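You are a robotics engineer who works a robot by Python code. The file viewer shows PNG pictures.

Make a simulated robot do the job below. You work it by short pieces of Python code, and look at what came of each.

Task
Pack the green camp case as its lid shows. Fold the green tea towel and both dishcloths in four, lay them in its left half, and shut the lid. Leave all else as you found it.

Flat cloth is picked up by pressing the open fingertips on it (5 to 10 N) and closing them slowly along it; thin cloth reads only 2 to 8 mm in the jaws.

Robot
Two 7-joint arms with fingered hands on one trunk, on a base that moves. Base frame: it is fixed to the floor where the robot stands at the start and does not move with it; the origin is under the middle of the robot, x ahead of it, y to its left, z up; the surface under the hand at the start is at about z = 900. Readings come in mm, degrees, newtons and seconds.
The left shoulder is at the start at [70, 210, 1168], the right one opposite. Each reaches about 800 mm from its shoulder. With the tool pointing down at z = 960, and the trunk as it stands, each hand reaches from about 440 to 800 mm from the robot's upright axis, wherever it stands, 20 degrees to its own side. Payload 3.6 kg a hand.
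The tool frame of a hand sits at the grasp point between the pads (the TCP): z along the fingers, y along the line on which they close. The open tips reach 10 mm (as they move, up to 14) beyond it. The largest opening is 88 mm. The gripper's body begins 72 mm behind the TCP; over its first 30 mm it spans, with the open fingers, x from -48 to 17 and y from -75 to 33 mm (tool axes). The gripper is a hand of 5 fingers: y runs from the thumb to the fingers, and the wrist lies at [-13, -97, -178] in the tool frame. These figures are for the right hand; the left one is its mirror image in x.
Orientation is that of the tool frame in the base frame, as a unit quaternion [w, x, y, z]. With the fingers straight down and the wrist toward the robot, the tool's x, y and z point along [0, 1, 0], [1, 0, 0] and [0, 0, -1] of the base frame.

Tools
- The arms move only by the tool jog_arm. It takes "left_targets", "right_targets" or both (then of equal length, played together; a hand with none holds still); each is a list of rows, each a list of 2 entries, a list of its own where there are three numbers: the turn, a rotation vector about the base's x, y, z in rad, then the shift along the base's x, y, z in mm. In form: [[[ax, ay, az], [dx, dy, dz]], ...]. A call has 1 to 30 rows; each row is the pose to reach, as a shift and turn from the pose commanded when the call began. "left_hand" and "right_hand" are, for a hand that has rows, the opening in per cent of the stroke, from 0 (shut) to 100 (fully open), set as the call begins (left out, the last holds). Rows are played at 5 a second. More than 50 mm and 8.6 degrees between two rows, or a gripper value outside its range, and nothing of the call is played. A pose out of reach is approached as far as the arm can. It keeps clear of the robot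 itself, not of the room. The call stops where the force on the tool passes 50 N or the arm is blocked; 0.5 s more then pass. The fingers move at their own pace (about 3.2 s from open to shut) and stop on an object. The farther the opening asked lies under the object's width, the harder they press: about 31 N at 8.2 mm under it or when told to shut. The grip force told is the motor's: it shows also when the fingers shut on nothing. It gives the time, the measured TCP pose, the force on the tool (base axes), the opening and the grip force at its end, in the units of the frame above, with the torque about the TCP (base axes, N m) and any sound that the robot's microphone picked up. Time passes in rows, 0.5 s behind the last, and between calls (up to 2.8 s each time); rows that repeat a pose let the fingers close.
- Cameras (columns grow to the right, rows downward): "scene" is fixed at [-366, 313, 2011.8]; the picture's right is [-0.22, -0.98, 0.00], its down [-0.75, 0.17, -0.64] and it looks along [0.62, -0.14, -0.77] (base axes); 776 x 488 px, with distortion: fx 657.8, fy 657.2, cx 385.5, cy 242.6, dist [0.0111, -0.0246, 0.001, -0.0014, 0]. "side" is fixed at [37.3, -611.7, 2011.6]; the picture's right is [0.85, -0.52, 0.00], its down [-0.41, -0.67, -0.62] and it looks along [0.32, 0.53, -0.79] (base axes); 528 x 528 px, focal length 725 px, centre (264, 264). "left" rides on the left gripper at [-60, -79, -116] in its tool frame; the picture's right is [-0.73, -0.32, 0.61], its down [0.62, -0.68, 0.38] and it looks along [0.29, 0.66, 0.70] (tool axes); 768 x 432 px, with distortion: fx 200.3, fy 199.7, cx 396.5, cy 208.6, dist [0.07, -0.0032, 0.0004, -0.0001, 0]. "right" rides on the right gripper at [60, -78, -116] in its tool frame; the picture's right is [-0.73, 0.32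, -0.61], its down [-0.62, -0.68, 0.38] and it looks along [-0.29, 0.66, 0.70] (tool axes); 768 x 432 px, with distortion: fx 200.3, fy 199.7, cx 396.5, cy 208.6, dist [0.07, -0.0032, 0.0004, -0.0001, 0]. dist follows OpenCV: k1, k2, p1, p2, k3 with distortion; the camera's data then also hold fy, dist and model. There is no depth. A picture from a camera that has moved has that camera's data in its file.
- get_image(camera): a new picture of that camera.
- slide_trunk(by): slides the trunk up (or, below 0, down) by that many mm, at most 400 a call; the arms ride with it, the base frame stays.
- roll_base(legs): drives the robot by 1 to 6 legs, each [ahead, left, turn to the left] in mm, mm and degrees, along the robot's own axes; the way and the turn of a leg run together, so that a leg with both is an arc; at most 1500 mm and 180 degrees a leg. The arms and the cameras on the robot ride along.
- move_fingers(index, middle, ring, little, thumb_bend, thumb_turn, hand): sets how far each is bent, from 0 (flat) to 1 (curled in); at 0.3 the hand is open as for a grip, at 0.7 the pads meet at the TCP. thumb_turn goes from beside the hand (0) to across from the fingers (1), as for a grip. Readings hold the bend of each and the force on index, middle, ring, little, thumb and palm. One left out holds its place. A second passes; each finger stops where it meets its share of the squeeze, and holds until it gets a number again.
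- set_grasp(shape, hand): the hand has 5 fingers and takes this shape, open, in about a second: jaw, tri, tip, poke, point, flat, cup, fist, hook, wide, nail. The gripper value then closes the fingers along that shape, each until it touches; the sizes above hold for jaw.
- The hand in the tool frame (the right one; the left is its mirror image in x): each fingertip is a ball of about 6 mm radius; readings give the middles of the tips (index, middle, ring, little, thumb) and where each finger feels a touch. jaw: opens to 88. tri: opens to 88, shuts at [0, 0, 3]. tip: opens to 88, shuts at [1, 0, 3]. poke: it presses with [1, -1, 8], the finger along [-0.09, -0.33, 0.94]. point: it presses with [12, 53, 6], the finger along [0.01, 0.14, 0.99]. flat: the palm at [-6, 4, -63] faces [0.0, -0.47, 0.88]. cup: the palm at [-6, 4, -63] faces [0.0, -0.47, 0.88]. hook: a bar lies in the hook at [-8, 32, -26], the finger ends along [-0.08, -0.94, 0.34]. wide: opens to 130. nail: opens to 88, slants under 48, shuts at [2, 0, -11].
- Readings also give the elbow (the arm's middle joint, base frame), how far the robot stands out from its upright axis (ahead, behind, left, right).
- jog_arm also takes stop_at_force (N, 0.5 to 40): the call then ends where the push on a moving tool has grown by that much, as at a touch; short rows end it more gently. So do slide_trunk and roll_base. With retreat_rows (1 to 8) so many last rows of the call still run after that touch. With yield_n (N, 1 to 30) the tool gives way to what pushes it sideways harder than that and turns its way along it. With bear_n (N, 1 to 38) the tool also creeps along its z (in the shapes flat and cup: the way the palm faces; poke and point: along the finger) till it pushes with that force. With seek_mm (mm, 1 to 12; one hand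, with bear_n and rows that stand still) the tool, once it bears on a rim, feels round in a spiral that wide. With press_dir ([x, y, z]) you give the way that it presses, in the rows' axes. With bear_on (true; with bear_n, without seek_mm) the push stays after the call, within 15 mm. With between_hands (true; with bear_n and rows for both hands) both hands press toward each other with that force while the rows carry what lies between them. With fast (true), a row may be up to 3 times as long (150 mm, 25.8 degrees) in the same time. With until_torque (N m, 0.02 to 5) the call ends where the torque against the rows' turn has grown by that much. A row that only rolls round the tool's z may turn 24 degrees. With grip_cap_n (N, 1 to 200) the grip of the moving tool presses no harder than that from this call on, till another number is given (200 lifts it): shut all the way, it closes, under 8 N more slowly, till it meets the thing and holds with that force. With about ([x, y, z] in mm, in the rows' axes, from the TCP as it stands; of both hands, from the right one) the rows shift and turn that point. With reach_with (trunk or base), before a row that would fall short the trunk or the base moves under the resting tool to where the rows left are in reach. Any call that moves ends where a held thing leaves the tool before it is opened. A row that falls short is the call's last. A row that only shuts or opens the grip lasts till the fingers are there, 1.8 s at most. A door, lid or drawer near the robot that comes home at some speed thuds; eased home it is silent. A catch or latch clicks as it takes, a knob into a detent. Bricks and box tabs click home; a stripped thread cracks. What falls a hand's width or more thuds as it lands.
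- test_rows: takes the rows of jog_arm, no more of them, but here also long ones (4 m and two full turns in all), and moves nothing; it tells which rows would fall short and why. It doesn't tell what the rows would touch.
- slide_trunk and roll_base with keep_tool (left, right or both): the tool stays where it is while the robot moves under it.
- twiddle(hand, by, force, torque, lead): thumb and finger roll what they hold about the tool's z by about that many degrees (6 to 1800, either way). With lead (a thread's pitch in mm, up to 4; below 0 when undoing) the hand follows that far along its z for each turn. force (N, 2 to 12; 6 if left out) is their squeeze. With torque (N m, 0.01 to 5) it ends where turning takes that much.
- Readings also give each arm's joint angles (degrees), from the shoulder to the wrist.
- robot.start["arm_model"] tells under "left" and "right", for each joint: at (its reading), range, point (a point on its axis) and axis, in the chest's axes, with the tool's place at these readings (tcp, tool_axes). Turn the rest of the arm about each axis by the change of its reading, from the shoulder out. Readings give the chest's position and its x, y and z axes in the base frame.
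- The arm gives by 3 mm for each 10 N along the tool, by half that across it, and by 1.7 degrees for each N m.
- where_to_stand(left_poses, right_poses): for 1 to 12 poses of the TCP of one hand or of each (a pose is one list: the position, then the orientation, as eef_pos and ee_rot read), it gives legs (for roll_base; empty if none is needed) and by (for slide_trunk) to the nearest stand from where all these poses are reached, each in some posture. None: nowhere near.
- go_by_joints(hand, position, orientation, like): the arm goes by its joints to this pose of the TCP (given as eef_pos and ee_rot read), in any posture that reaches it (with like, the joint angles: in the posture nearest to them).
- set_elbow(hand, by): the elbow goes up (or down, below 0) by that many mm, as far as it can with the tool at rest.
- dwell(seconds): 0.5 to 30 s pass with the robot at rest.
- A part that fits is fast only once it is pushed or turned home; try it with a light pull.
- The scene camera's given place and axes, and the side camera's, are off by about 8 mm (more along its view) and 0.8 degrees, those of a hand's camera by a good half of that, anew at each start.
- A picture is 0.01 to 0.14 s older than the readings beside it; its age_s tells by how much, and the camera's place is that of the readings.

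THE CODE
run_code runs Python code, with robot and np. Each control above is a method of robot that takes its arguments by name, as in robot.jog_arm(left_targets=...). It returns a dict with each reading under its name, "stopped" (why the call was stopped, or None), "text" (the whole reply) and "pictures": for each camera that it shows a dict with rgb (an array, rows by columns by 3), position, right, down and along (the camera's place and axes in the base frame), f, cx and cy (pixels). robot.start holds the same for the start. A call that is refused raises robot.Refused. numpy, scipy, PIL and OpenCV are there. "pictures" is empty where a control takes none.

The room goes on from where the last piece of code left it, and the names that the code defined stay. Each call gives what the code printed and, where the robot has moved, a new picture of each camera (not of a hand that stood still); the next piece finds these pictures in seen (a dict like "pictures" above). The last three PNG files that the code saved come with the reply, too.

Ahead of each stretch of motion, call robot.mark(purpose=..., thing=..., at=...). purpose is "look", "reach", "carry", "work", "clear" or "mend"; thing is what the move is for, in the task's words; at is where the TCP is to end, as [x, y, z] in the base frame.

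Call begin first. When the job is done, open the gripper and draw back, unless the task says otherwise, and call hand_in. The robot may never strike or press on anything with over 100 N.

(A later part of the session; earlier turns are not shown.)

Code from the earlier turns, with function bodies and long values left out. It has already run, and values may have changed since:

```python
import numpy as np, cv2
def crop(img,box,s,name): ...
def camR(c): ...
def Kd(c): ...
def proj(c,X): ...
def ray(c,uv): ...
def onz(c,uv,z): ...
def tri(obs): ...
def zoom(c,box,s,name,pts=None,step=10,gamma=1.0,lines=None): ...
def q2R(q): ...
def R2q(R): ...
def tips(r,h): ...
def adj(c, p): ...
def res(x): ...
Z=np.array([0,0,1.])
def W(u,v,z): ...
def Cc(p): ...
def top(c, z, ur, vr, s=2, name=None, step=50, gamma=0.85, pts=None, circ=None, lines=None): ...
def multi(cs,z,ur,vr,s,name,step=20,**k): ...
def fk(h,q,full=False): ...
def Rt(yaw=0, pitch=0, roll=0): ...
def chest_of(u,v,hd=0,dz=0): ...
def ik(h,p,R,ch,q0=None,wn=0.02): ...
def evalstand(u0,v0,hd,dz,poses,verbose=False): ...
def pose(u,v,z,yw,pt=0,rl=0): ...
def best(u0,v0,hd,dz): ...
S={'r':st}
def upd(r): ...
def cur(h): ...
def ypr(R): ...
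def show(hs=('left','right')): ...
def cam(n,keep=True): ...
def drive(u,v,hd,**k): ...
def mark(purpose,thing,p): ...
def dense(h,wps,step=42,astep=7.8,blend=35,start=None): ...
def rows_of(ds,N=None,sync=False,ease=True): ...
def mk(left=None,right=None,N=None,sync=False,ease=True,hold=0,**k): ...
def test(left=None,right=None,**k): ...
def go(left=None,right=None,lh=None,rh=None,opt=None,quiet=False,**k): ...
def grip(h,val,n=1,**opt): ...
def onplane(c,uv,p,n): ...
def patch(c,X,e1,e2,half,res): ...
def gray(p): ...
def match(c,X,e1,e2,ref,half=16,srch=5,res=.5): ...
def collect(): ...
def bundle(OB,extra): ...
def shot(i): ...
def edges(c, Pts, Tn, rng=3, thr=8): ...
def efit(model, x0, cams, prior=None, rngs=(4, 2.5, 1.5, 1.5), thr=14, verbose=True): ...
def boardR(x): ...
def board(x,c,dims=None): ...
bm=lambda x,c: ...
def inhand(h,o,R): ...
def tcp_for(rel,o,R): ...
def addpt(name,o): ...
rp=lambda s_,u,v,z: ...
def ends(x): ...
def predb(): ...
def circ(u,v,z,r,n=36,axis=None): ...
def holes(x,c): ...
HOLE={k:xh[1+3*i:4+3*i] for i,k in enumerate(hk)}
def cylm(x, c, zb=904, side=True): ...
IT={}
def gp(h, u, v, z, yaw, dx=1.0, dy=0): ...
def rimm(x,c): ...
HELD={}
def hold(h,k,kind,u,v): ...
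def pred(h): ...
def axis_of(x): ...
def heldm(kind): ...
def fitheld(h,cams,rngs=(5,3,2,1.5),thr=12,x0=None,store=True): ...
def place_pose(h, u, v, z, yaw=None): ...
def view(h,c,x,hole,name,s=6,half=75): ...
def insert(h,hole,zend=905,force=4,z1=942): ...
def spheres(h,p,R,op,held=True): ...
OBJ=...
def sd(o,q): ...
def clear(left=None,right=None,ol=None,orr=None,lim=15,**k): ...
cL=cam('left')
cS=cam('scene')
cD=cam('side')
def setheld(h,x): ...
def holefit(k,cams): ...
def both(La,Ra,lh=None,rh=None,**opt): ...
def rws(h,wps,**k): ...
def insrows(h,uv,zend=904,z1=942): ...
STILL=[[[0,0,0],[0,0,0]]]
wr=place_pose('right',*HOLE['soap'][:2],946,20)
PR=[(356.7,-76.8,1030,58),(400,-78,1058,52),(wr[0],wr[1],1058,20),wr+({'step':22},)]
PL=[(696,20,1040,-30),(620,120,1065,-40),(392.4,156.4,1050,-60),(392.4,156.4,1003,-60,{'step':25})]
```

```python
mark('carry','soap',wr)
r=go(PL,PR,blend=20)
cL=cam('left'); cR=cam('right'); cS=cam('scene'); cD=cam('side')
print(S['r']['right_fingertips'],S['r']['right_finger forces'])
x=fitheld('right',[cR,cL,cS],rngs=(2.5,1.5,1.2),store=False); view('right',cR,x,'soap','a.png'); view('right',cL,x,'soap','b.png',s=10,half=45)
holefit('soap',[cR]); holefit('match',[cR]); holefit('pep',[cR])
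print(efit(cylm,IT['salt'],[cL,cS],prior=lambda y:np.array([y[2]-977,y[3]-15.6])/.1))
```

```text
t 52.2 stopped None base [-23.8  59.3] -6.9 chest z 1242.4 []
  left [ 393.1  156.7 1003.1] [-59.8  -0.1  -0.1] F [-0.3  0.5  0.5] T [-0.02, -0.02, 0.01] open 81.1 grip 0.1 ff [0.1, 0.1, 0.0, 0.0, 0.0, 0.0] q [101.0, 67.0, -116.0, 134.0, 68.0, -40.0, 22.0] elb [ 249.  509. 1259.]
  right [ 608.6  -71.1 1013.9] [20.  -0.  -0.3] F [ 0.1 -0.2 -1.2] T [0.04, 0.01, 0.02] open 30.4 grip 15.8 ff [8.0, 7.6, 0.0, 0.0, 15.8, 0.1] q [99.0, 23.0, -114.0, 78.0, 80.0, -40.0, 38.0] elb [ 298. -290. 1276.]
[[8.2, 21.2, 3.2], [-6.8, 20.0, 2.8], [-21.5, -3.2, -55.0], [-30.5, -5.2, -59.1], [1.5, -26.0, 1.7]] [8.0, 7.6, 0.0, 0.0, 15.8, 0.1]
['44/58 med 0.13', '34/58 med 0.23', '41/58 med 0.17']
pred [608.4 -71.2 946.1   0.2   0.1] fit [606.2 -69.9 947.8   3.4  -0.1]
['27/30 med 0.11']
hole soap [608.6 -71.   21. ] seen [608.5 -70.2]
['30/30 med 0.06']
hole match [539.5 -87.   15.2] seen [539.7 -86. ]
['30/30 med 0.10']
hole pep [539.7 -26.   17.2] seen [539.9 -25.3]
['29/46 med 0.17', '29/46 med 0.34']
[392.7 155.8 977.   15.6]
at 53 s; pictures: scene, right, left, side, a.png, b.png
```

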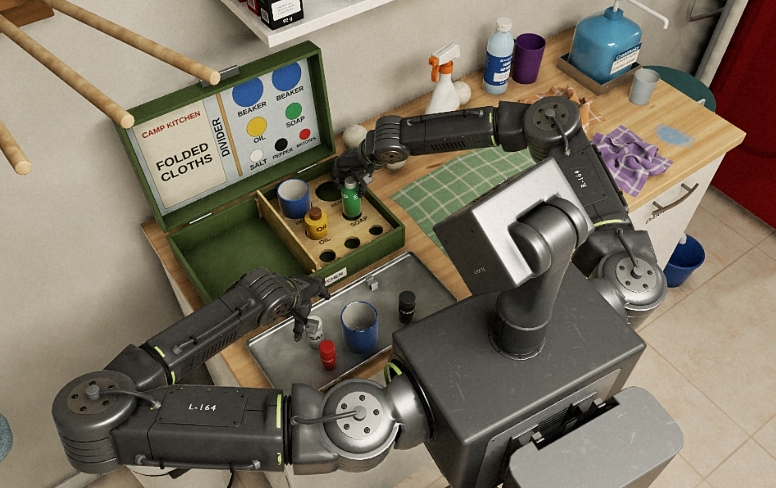

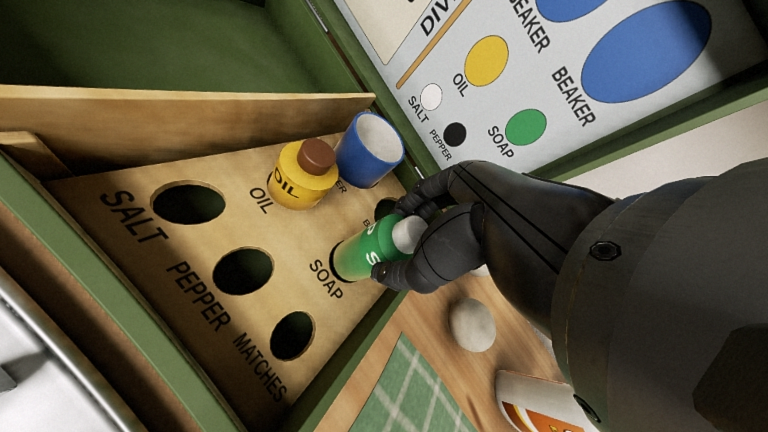

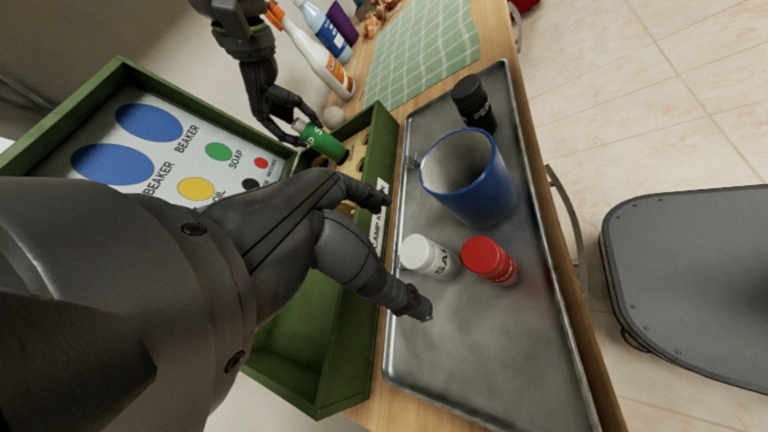

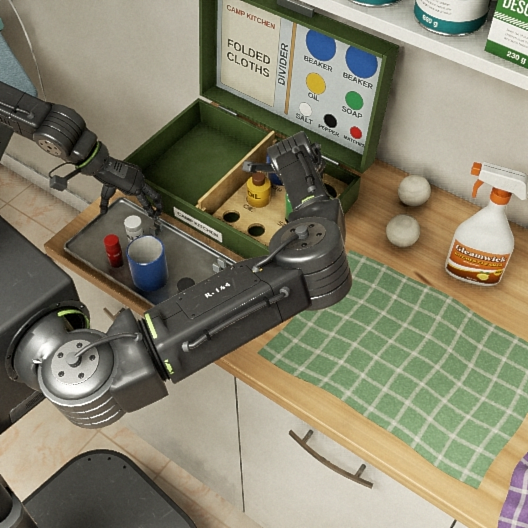

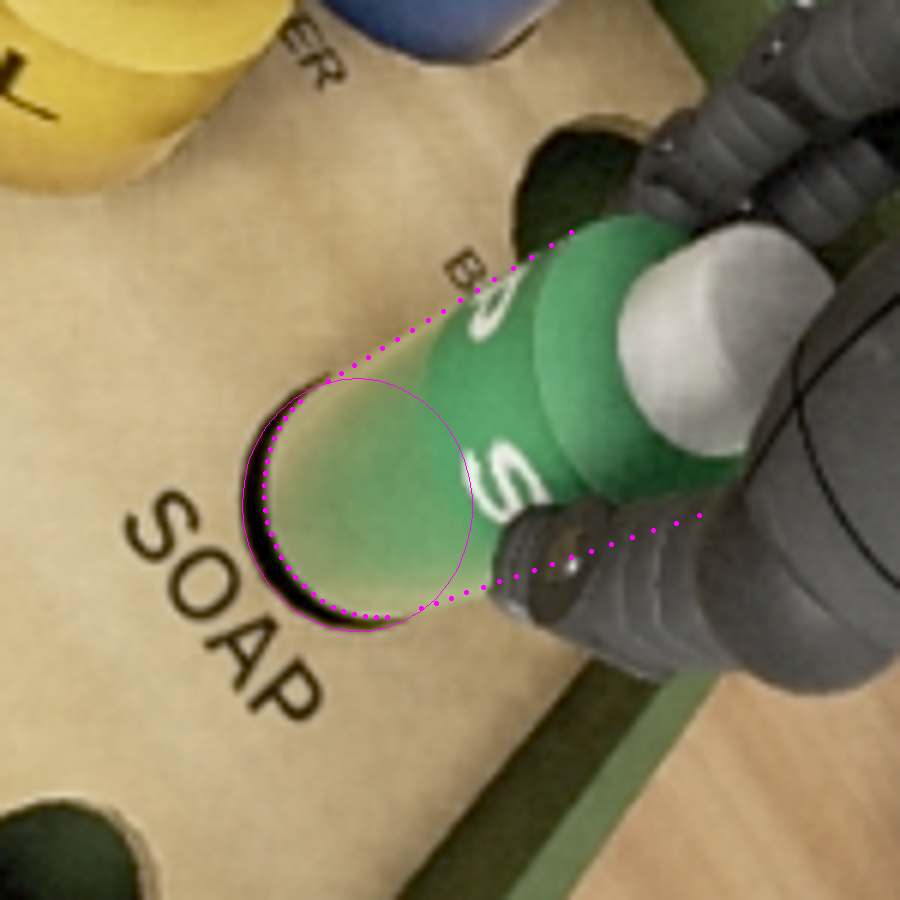

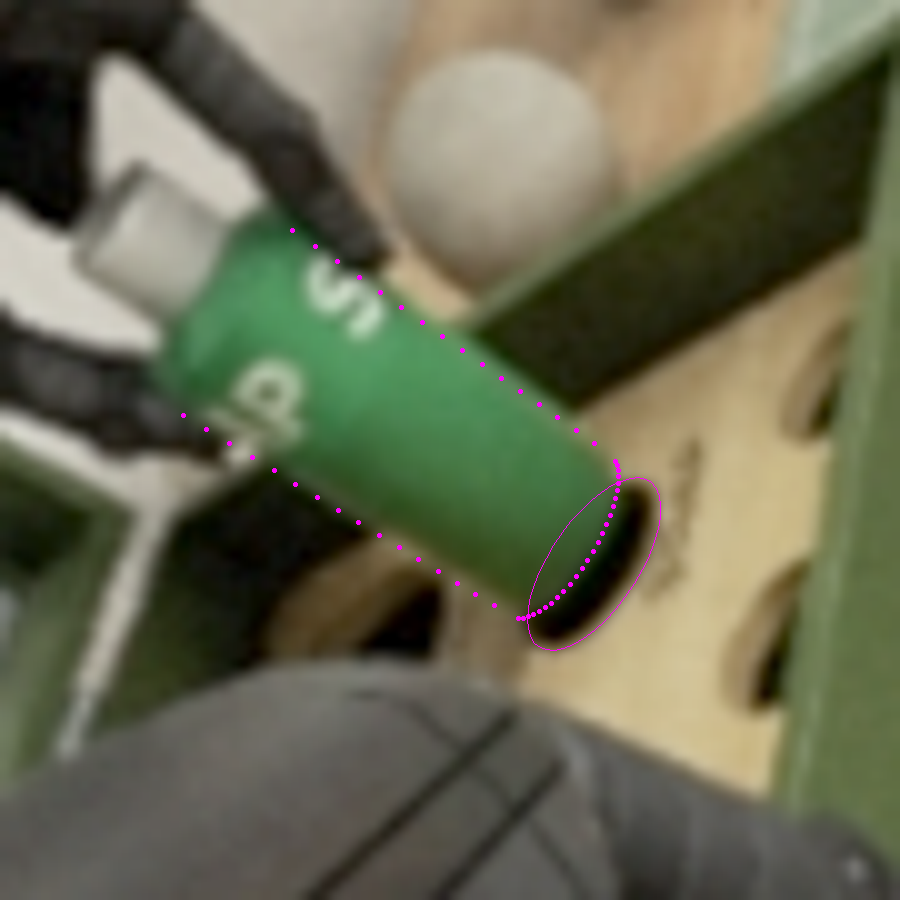

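```python
setheld('right',np.array([606.8,-70.2,946.5,2.2,0]))
r=both(rws('left',[gp('left',392.6,156.1,966,-60,0)],step=5),insrows('right',(608.5,-70.4),zend=904,z1=942),lh=52,stop_at_force=4)
print(pred('right'))
```

```text
t 57.4 stopped stopped in row 11 (right hand): the force on the tool changed by as much as was asked; the commanded pose now lies on the row's line, as far along as the tool got base [-23.8  59.3] -6.9 chest z 1242.4 []
  left [392.3 156.7 965.7] [-59.8  -0.1  -0.1] F [-0.1 -0.1  0.2] T [0.01, -0.03, 0.01] open 45.2 grip 0.1 ff [0.1, 0.0, 0.0, 0.1, 0.1, 0.0] q [95.0, 65.0, -117.0, 132.0, 60.0, -37.0, 26.0] elb [ 256.  505. 1242.]
  right [607.8 -71.3 975.6] [20.   2.2 -1. ] F [0.9 0.1 0.8] T [0.01, 0.02, 0.02] open 29.2 grip 16.0 ff [8.2, 8.5, 0.0, 0.1, 14.9, 0.1] q [95.0, 23.0, -115.0, 78.0, 70.0, -36.0, 44.0] elb [ 299. -291. 1254.]
[608.7 -70.4 908.2  -0.2  -0. ]
at 57 s; pictures: scene, right, left, side
```

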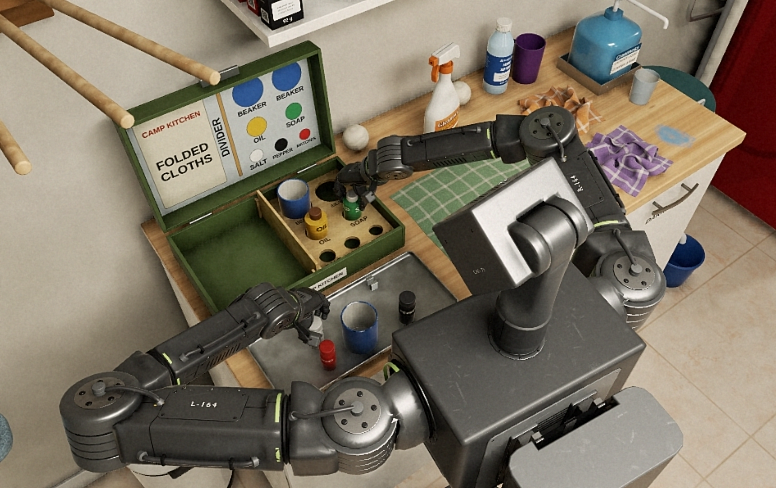

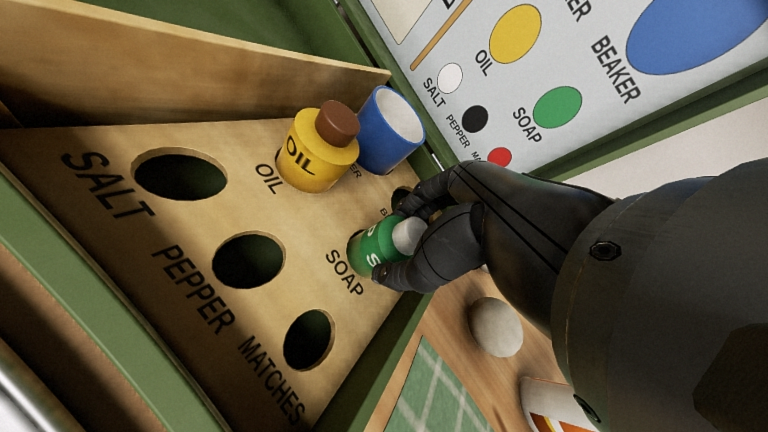

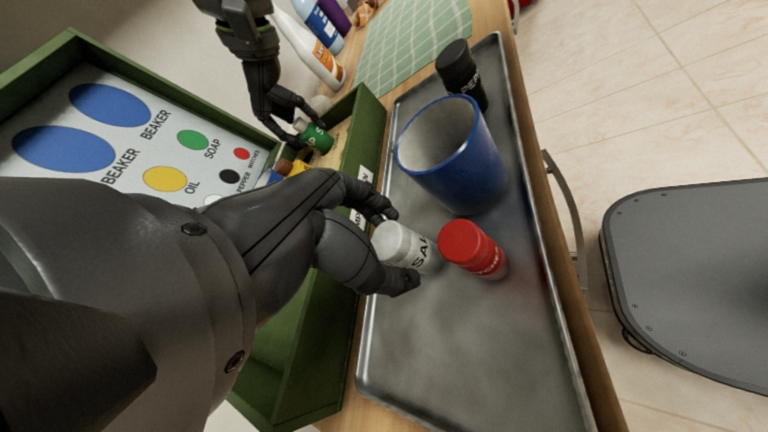

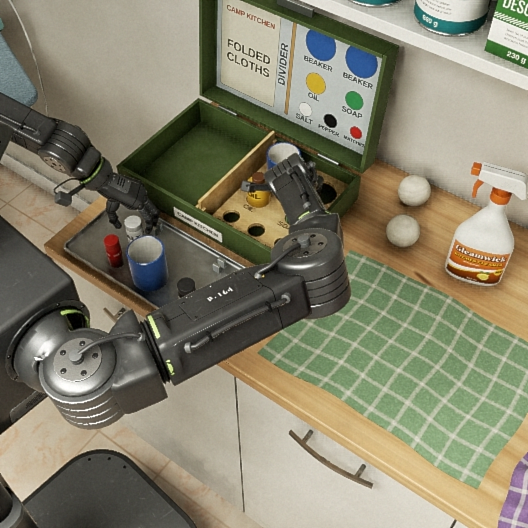

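```python
r=both(STILL*2,STILL*2,lh=0,rh=62,grip_cap_n=14); del HELD['right']
print(S['r']['left_fingertips']); ref=cam('left')
hold('left','salt','salt',392.6,156.1)
OBJ['soap']=('cyl',(608.6,-71),19.5,983); OBJ['soapcap']=('cyl',(608.6,-71),12,1003); del OBJ['salt']
wl=place_pose('left',*HOLE['salt'][:2],946,-35)
PL=[(392.5,156.5,1030,-60),(425,140,1068,-55),(wl[0],wl[1],1066,-35),wl+({'step':22},)]
PR=[(608,-71,1035,20),(480,-90,1050,45),(338.5,-19.5,1035,70),(338.5,-19.5,1003,70,{'step':25})]
clear(PL,PR,blend=20)
```

```text
t 59.4 stopped None base [-23.8  59.3] -6.9 chest z 1242.4 []
  left [392.2 156.6 965.7] [-59.8   0.1  -0.1] F [-0.3 -0.1  0.2] T [0.03, -0.03, 0.02] open 23.4 grip 13.2 ff [6.5, 6.9, 0.1, 0.1, 12.7, 0.1] q [95.0, 65.0, -117.0, 132.0, 60.0, -37.0, 26.0] elb [ 256.  505. 1242.]
  right [607.8 -71.  975.7] [20.   2.2 -1. ] F [0.  0.  0.6] T [-0.02, 0.04, 0.01] open 57.3 grip 0.1 ff [0.0, 0.0, 0.1, 0.1, 0.0, 0.1] q [95.0, 23.0, -115.0, 78.0, 70.0, -36.0, 44.0] elb [ 299. -290. 1254.]
[[-7.6, 17.3, 2.9], [6.9, 16.8, 3.3], [20.9, -6.0, -51.7], [30.8, -7.8, -57.5], [0.3, -19.0, 2.0]]
11 rows; hands apart 66 {('right', 'soap'): (9.1, 0.0, 1.0), ('right', 'soapcap'): (7.4, 0.0, 6.0)}
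every row is in reach
at 59 s; pictures: scene, right, left, side
```

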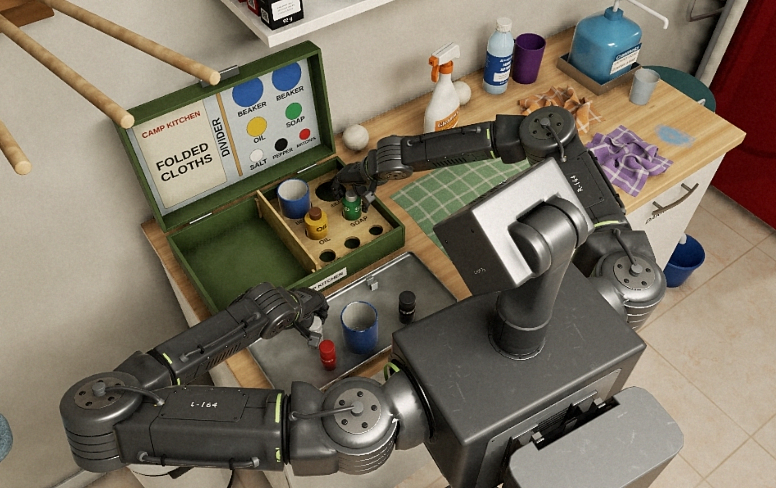

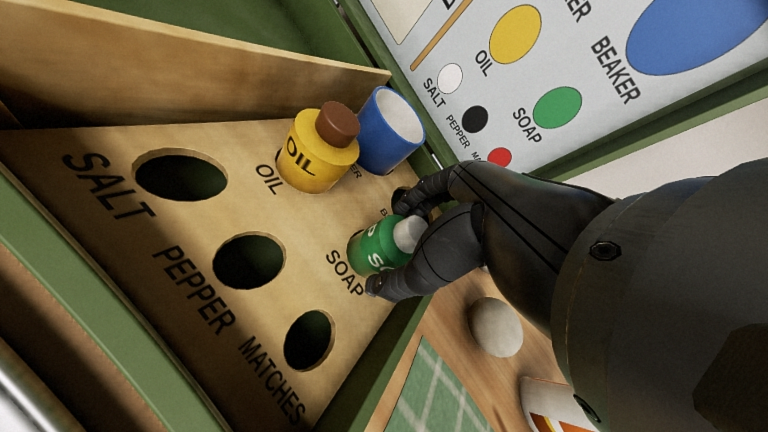

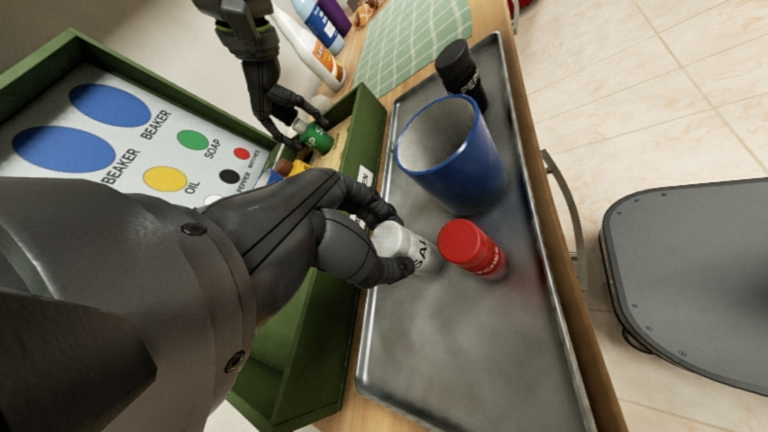

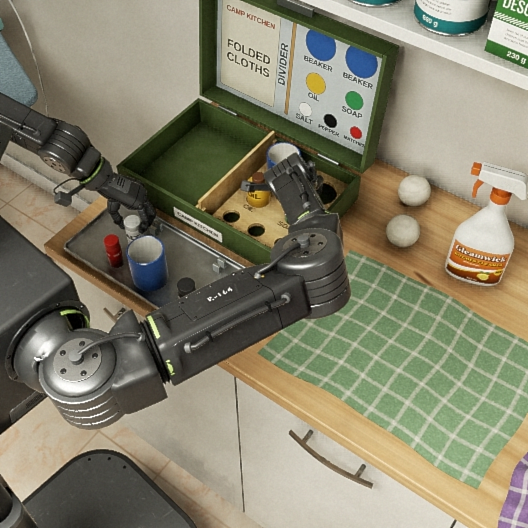

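```python
mark('carry','salt',wl)
r=go(PL,PR,blend=20)
cL=cam('left'); cR=cam('right'); cS=cam('scene'); cD=cam('side')
print(S['r']['left_fingertips'],S['r']['left_finger forces'])
x=fitheld('left',[cL,cR,cD],rngs=(2.5,1.5,1.2),store=False); view('left',cL,x,'salt','a.png',s=8,half=55); view('left',cR,x,'salt','b.png',s=10,half=45)
holefit('salt',[cL]); holefit('pep',[cL]); holefit('match',[cL])
print(efit(cylm,IT['pep'],[cR],prior=lambda y:np.array([y[2]-977,y[3]-15.6])/.1))
zoom(ref,(360,190,470,300),8,'c.png',step=10,gamma=.7)
```

```text
t 63.1 stopped None base [-23.8  59.3] -6.9 chest z 1243.6 []
  left [ 539.1   35.2 1008.6] [-34.9   0.2  -0.1] F [ 0.   0.  -0.3] T [0.0, 0.01, -0.01] open 23.4 grip 14.0 ff [6.7, 7.2, 0.1, 0.0, 12.7, 0.1] q [97.0, 32.0, -110.0, 101.0, 62.0, -48.0, 56.0] elb [ 359.  364. 1269.]
  right [ 338.5  -19.4 1002.9] [70.1 -0.1  0.2] F [ 0.6 -0.9 -0.3] T [0.12, 0.08, 0.06] open 57.3 grip 0.1 ff [0.0, 0.0, 0.1, 0.0, 0.0, 0.1] q [100.0, 44.0, -114.0, 130.0, 75.0, -36.0, 14.0] elb [ 233. -380. 1273.]
[[-7.6, 17.3, 2.9], [7.9, 16.9, 3.1], [21.4, -3.4, -55.0], [31.1, -4.1, -59.1], [0.3, -19.0, 2.0]] [6.7, 7.2, 0.1, 0.0, 12.7, 0.1]
['48/58 med 0.20', '3/58 med 0.30', '43/58 med 0.32']
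pred [539.7  34.8 945.9  -0.    0.1] fit [538.7  36.6 951.4  -0.6  -1.5]
['25/30 med 0.05']
hole salt [539.8  35.1  17. ] seen [539.7  36.1]
['30/30 med 0.04']
hole pep [539.7 -26.   17.2] seen [539.9 -25. ]
['19/30 med 0.05']
hole match [539.5 -87.   15.2] seen [539.8 -86.2]
['33/47 med 0.06']
[338.4 -19.9 977.   15.6]
at 63 s; pictures: scene, right, left, side, a.png, b.png, c.png
```

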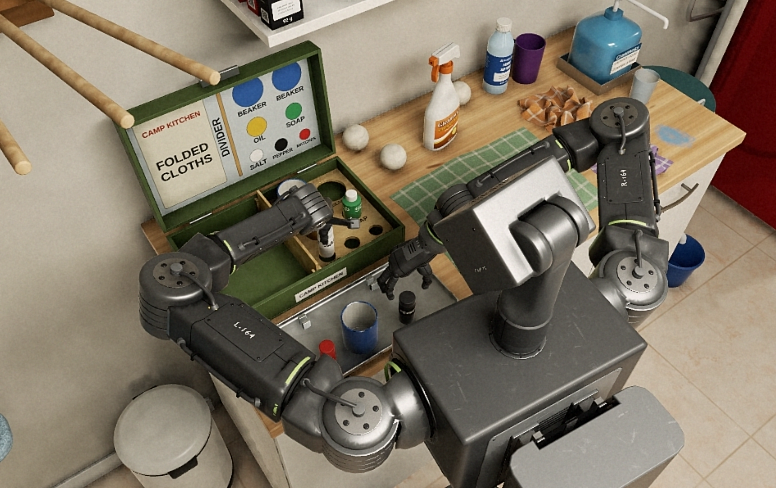

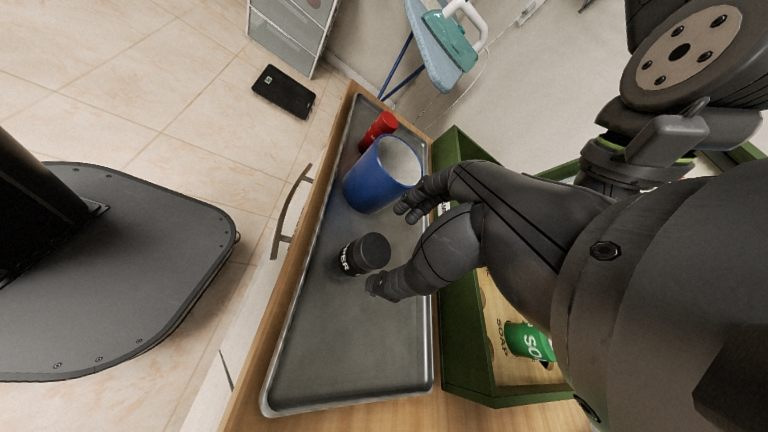

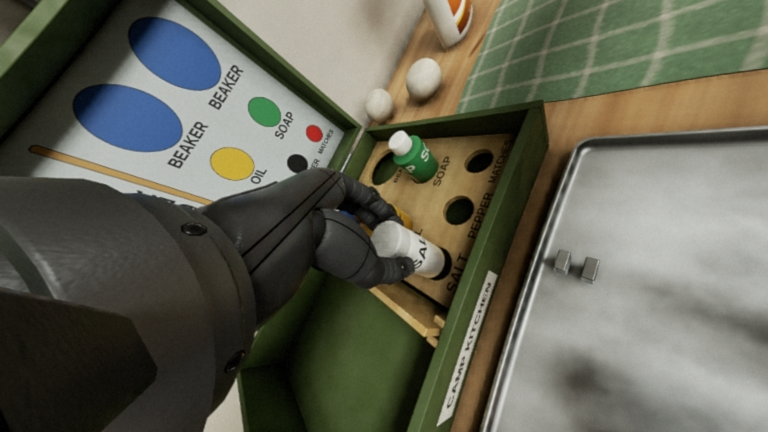

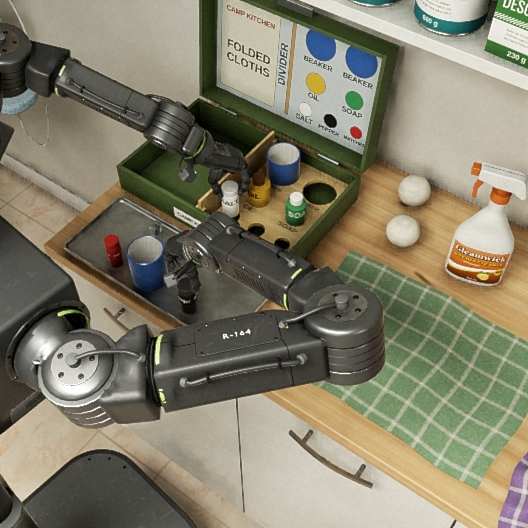

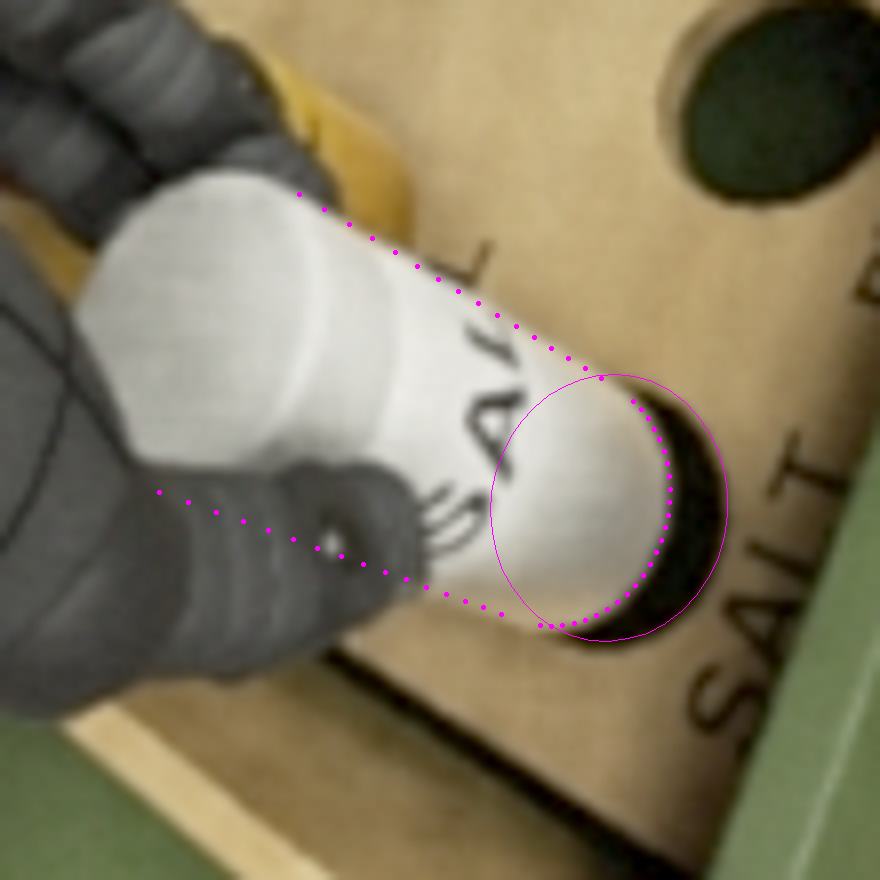

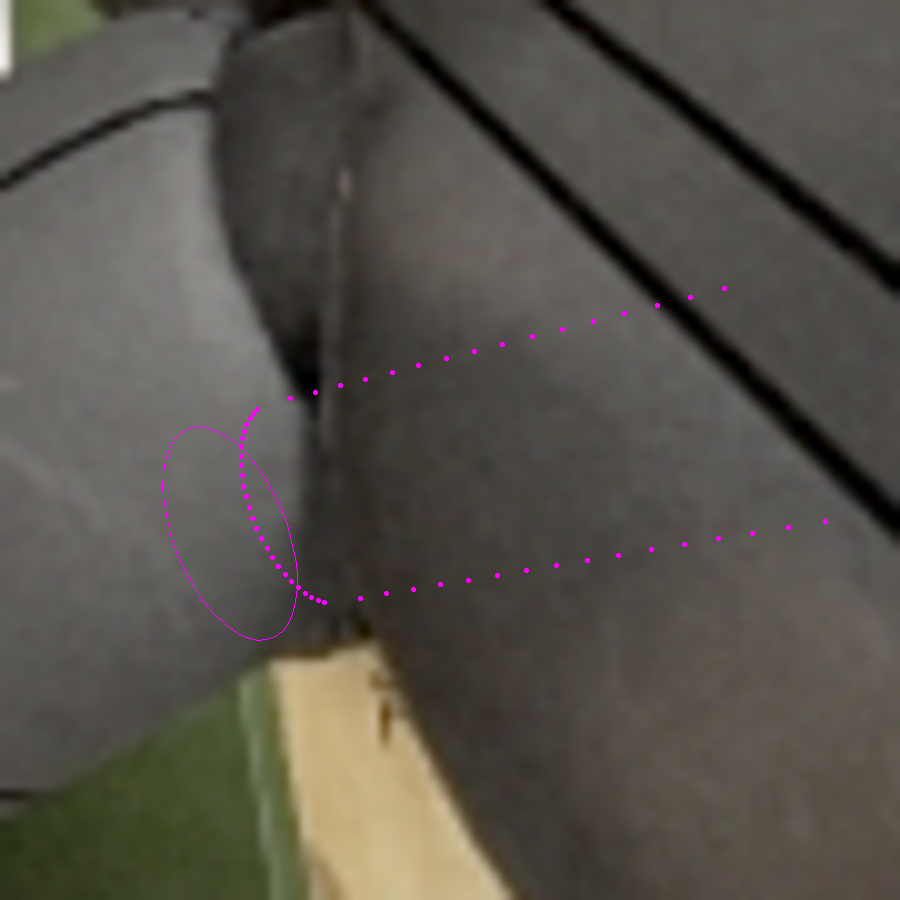

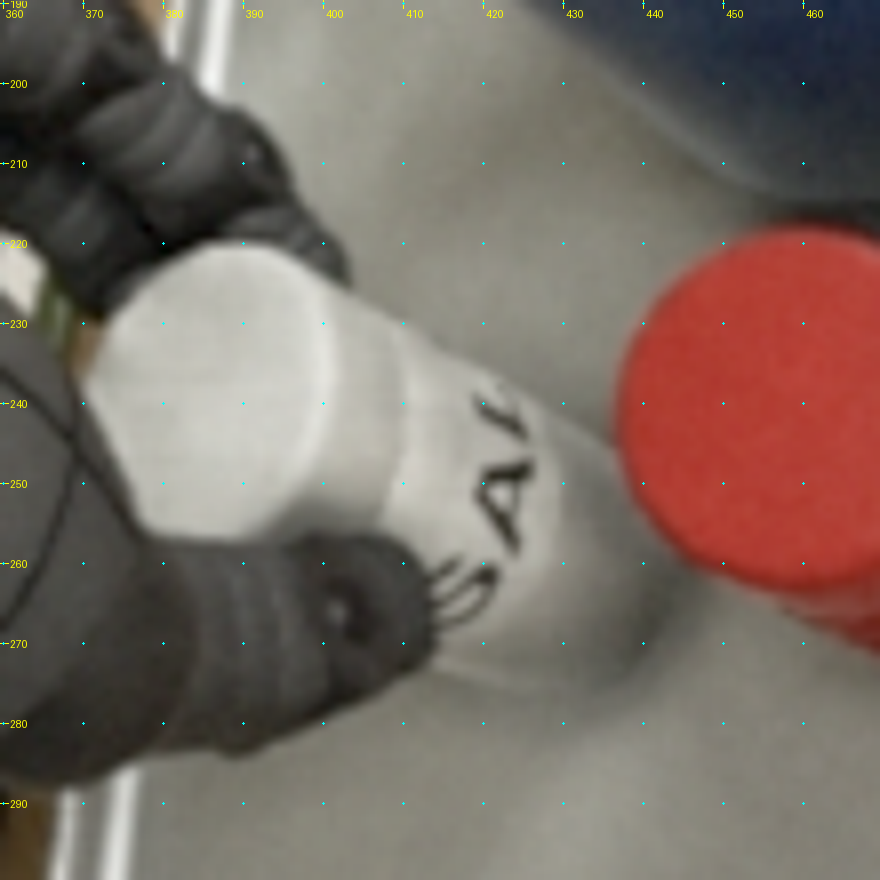

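```python
for k in HOLE: HOLE[k]=HOLE[k]+np.array([0.1,.9,0])
setheld('left',np.array([539.6,35.8,946,0,0]))
r=both(insrows('left',(539.8,36.0),zend=903,z1=942),rws('right',[gp('right',338.4,-19.8,966,70,0)],step=5),rh=52,stop_at_force=4)
print(pred('left'))
```

```text
t 66.0 stopped stopped in row 11 (left hand): the force on the tool changed by as much as was asked; the commanded pose now lies on the row's line, as far along as the tool got base [-23.8  59.3] -6.9 chest z 1243.5 []
  left [539.5  35.  968.5] [-34.9   0.2  -0.1] F [0.  0.  0.5] T [0.04, 0.04, 0.01] open 23.0 grip 14.2 ff [6.9, 7.4, 0.0, 0.0, 13.1, 0.0] q [92.0, 31.0, -110.0, 99.0, 56.0, -45.0, 58.0] elb [ 363.  359. 1244.]
  right [338.3 -20.2 965.9] [70.1 -0.1  0.2] F [ 0.1 -0.   0.5] T [-0.04, 0.02, 0.01] open 46.0 grip 0.3 ff [0.0, 0.1, 0.1, 0.0, 0.0, 0.0] q [94.0, 43.0, -116.0, 128.0, 68.0, -34.0, 16.0] elb [ 237. -377. 1249.]
[539.9  35.6 905.9   0.   -0. ]
at 66 s; pictures: scene, right, left, side
```

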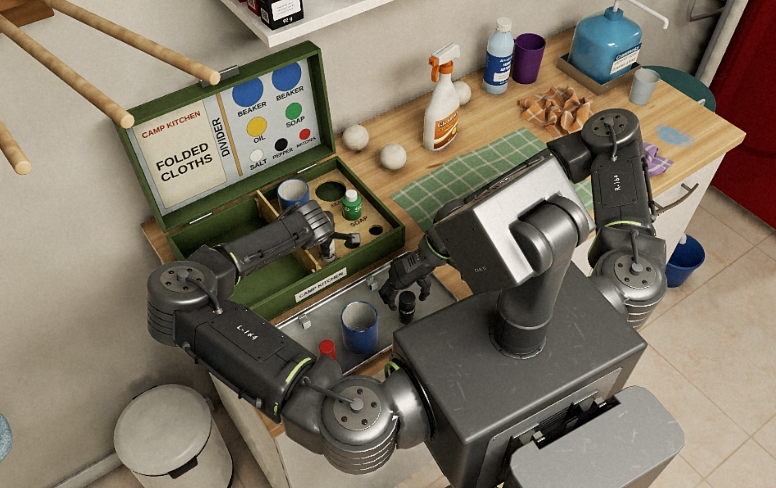

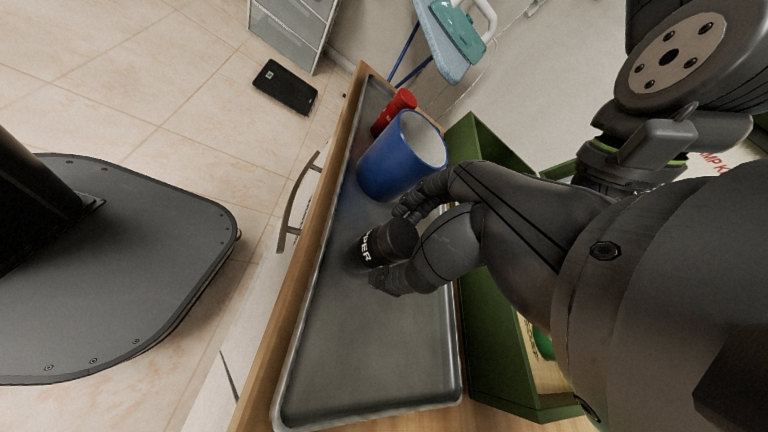

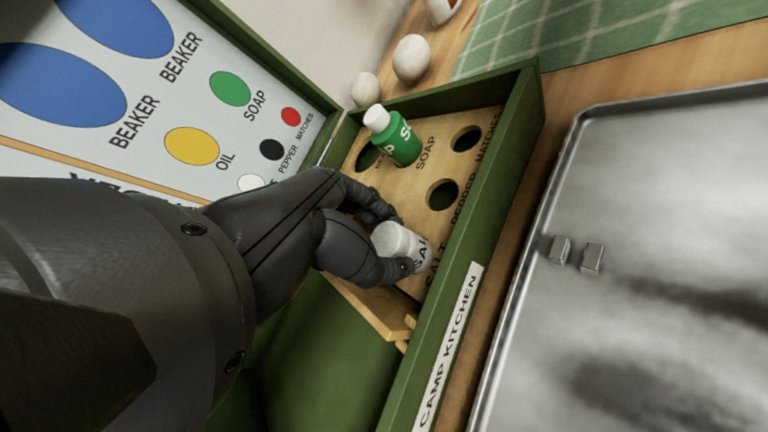

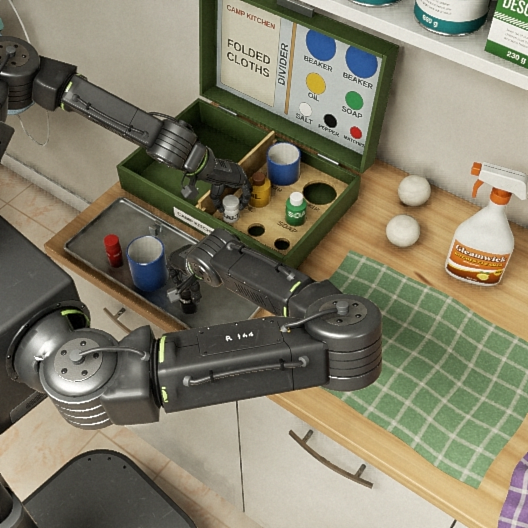

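```python
r=both(STILL*2,STILL*2,lh=47,rh=0,grip_cap_n=14); del HELD['left']
print(S['r']['right_fingertips']); ref=cam('right')
hold('right','pep','pep',338.4,-19.9)
OBJ['salt']=('cyl',(539.9,36),15.5,981); del OBJ['pep']
wr=place_pose('right',*HOLE['pep'][:2],946,30)
PR=[(338.4,-20,1025,70,{'step':20}),(380,-50,1058,62,{'step':25}),(wr[0],wr[1],1055,30),wr+({'step':22},)]
PL=[(539.5,35,1030,-35),(470,150,1050,-40),(338,161.5,1040,-42),(338,161.5,1000,-42,{'step':25})]
clear(PL,PR,blend=20); test(left=PL+[(338,161.5,963,-42)])
print(spheres('left',W(338,161.5,963),Rt(-42),41)[:8,:3].shape,(sd(OBJ['bkB'],spheres('left',W(338,161.5,963),Rt(-42),41)[:,:3])-spheres('left',W(338,161.5,963),Rt(-42),41)[:,3]).min())
```

```text
t 68.0 stopped None base [-23.8  59.3] -6.9 chest z 1243.6 []
  left [539.4  35.  968.5] [-34.9   0.2  -0.1] F [0.  0.1 0.6] T [0.02, 0.05, 0.0] open 41.0 grip 0.0 ff [0.0, 0.0, 0.1, 0.0, 0.1, 0.0] q [92.0, 31.0, -110.0, 99.0, 56.0, -45.0, 58.0] elb [ 363.  359. 1244.]
  right [338.2 -20.2 966. ] [70.1 -0.1  0.2] F [-0.2 -0.4  0.5] T [0.01, -0.02, 0.0] open 21.8 grip 14.5 ff [8.0, 6.1, 0.0, 0.1, 12.8, 0.0] q [94.0, 43.0, -116.0, 128.0, 68.0, -34.0, 16.0] elb [ 237. -377. 1249.]
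[[8.7, 15.1, 4.1], [-7.3, 15.9, 3.5], [-21.4, -5.8, -51.4], [-30.2, -6.6, -57.2], [0.1, -20.3, 2.5]]
13 rows; hands apart 72 {('left', 'wF'): (12.7, 0.0, 8.0), ('left', 'oil'): (7.2, 0.0, 3.0), ('left', 'salt'): (4.9, 0.75, 8.0)}
left hand would fall short: row 10, 11, 12, 13 (row 10: joint 4 at its end (1 is at the shoulder); short by 28.0 mm and 0.0 degrees; the last pose is in reach with the trunk moved by 100.0 mm; with reach_with the robot looks for a place from which the rows are in reach)
12 rows: left hand would fall short: row 8, 9, 10, 11, 12 (row 8: joint 4 at its end (1 is at the shoulder); short by 14.0 mm and 0.0 degrees; the last pose is in reach with the trunk moved by 50.0 mm; with reach_with the robot looks for a place from which the rows are in reach)
left fingertips at the last pose, as now bent (base frame): [[272.0, 263.0, 960.0], [278.0, 278.0, 959.0], [251.0, 301.0, 1010.0], [254.0, 310.0, 1015.0], [223.0, 288.0, 960.0]]
(8, 3) 10.190205101166676
at 68 s; pictures: scene, right, left, side
```

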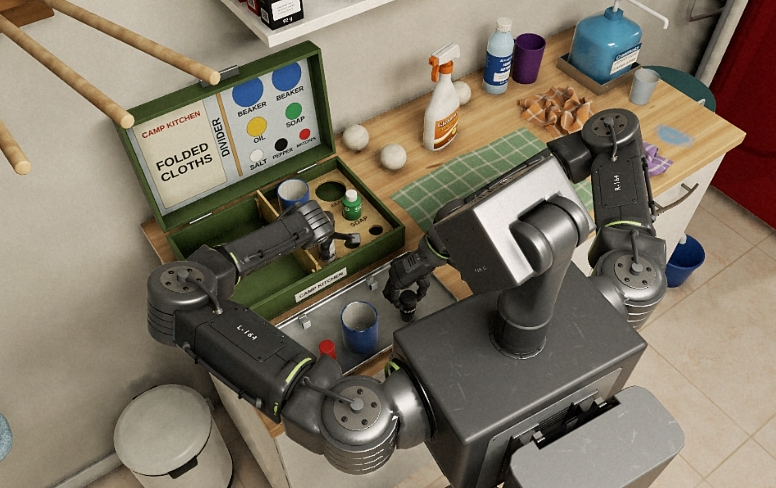

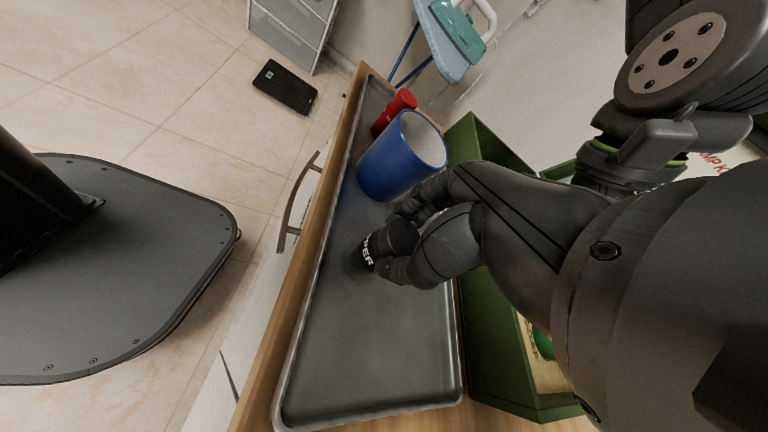

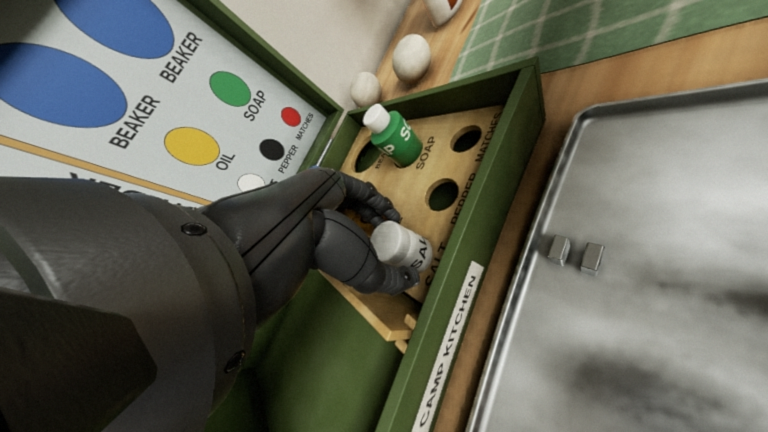

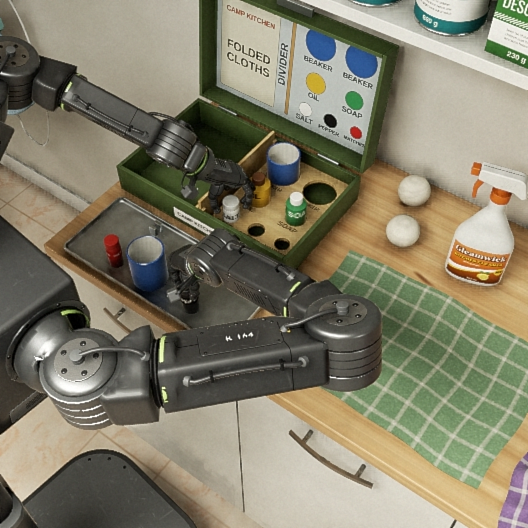

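```python
PL=[(539.5,35,1030,-35),(480,150,1055,-50),(400,255,1060,-85)]
clear(PL,PR,blend=20)
mark('carry','pepper',wr)
r=go(PL,PR,blend=20)
cL=cam('left'); cR=cam('right'); cS=cam('scene'); cD=cam('side')
print(S['r']['right_fingertips'],S['r']['right_finger forces'])
x=fitheld('right',[cR,cS],rngs=(2,1.5,1.2),store=False); view('right',cR,x,'pep','a.png',s=8,half=55); view('right',cS,x,'pep','b.png',s=12,half=30)
holefit('pep',[cR]); holefit('match',[cR])
m=proj(cR,W(*x[:3])+Z*25)[0].astype(int); zoom(ref,(m[0]-55,m[1]-55,m[0]+55,m[1]+55),8,'c.png',step=0,gamma=.6,pts=proj(cR,heldm('pep')(x,cR)[0]))
```

```text
13 rows; hands apart 72 {('left', 'wF'): (12.7, 0.0, 8.0), ('left', 'oil'): (7.2, 0.0, 3.0), ('left', 'salt'): (4.9, 0.75, 8.0)}
every row is in reach
t 72.0 stopped None base [-23.8  59.3] -6.9 chest z 1244.6 []
  left [ 399.7  255.5 1059.8] [-84.9  -0.1   0. ] F [ 0.1 -0.6  0.1] T [0.09, 0.01, -0.04] open 41.0 grip 0.1 ff [0.0, 0.0, 0.0, 0.1, 0.0, 0.0] q [103.0, 81.0, -105.0, 122.0, 116.0, -59.0, -46.0] elb [ 182.  546. 1254.]
  right [ 539.4  -24.8 1009.5] [29.8 -0.3  0.3] F [-0.1  0.1  0. ] T [-0.01, 0.0, 0.0] open 21.4 grip 13.1 ff [8.0, 6.0, 0.0, 0.0, 13.7, 0.0] q [99.0, 27.0, -112.0, 94.0, 71.0, -41.0, 44.0] elb [ 290. -306. 1277.]
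[[6.5, 16.1, 4.3], [-8.1, 16.2, 3.3], [-20.6, -3.6, -54.5], [-31.1, -4.7, -58.6], [0.3, -19.6, 1.4]] [8.0, 6.0, 0.0, 0.0, 13.7, 0.0]
['39/58 med 0.16', '34/58 med 0.21']
pred [539.5 -24.8 946.5   0.2   0.1] fit [539.4 -28.6 949.2   0.2   4.2]
['24/30 med 0.06']
hole pep [539.8 -25.1  17.2] seen [539.7 -25.4]
['30/30 med 0.06']
hole match [539.6 -86.1  15.2] seen [539.7 -86.1]
at 72 s; pictures: scene, right, left, side, a.png, b.png, c.png
```

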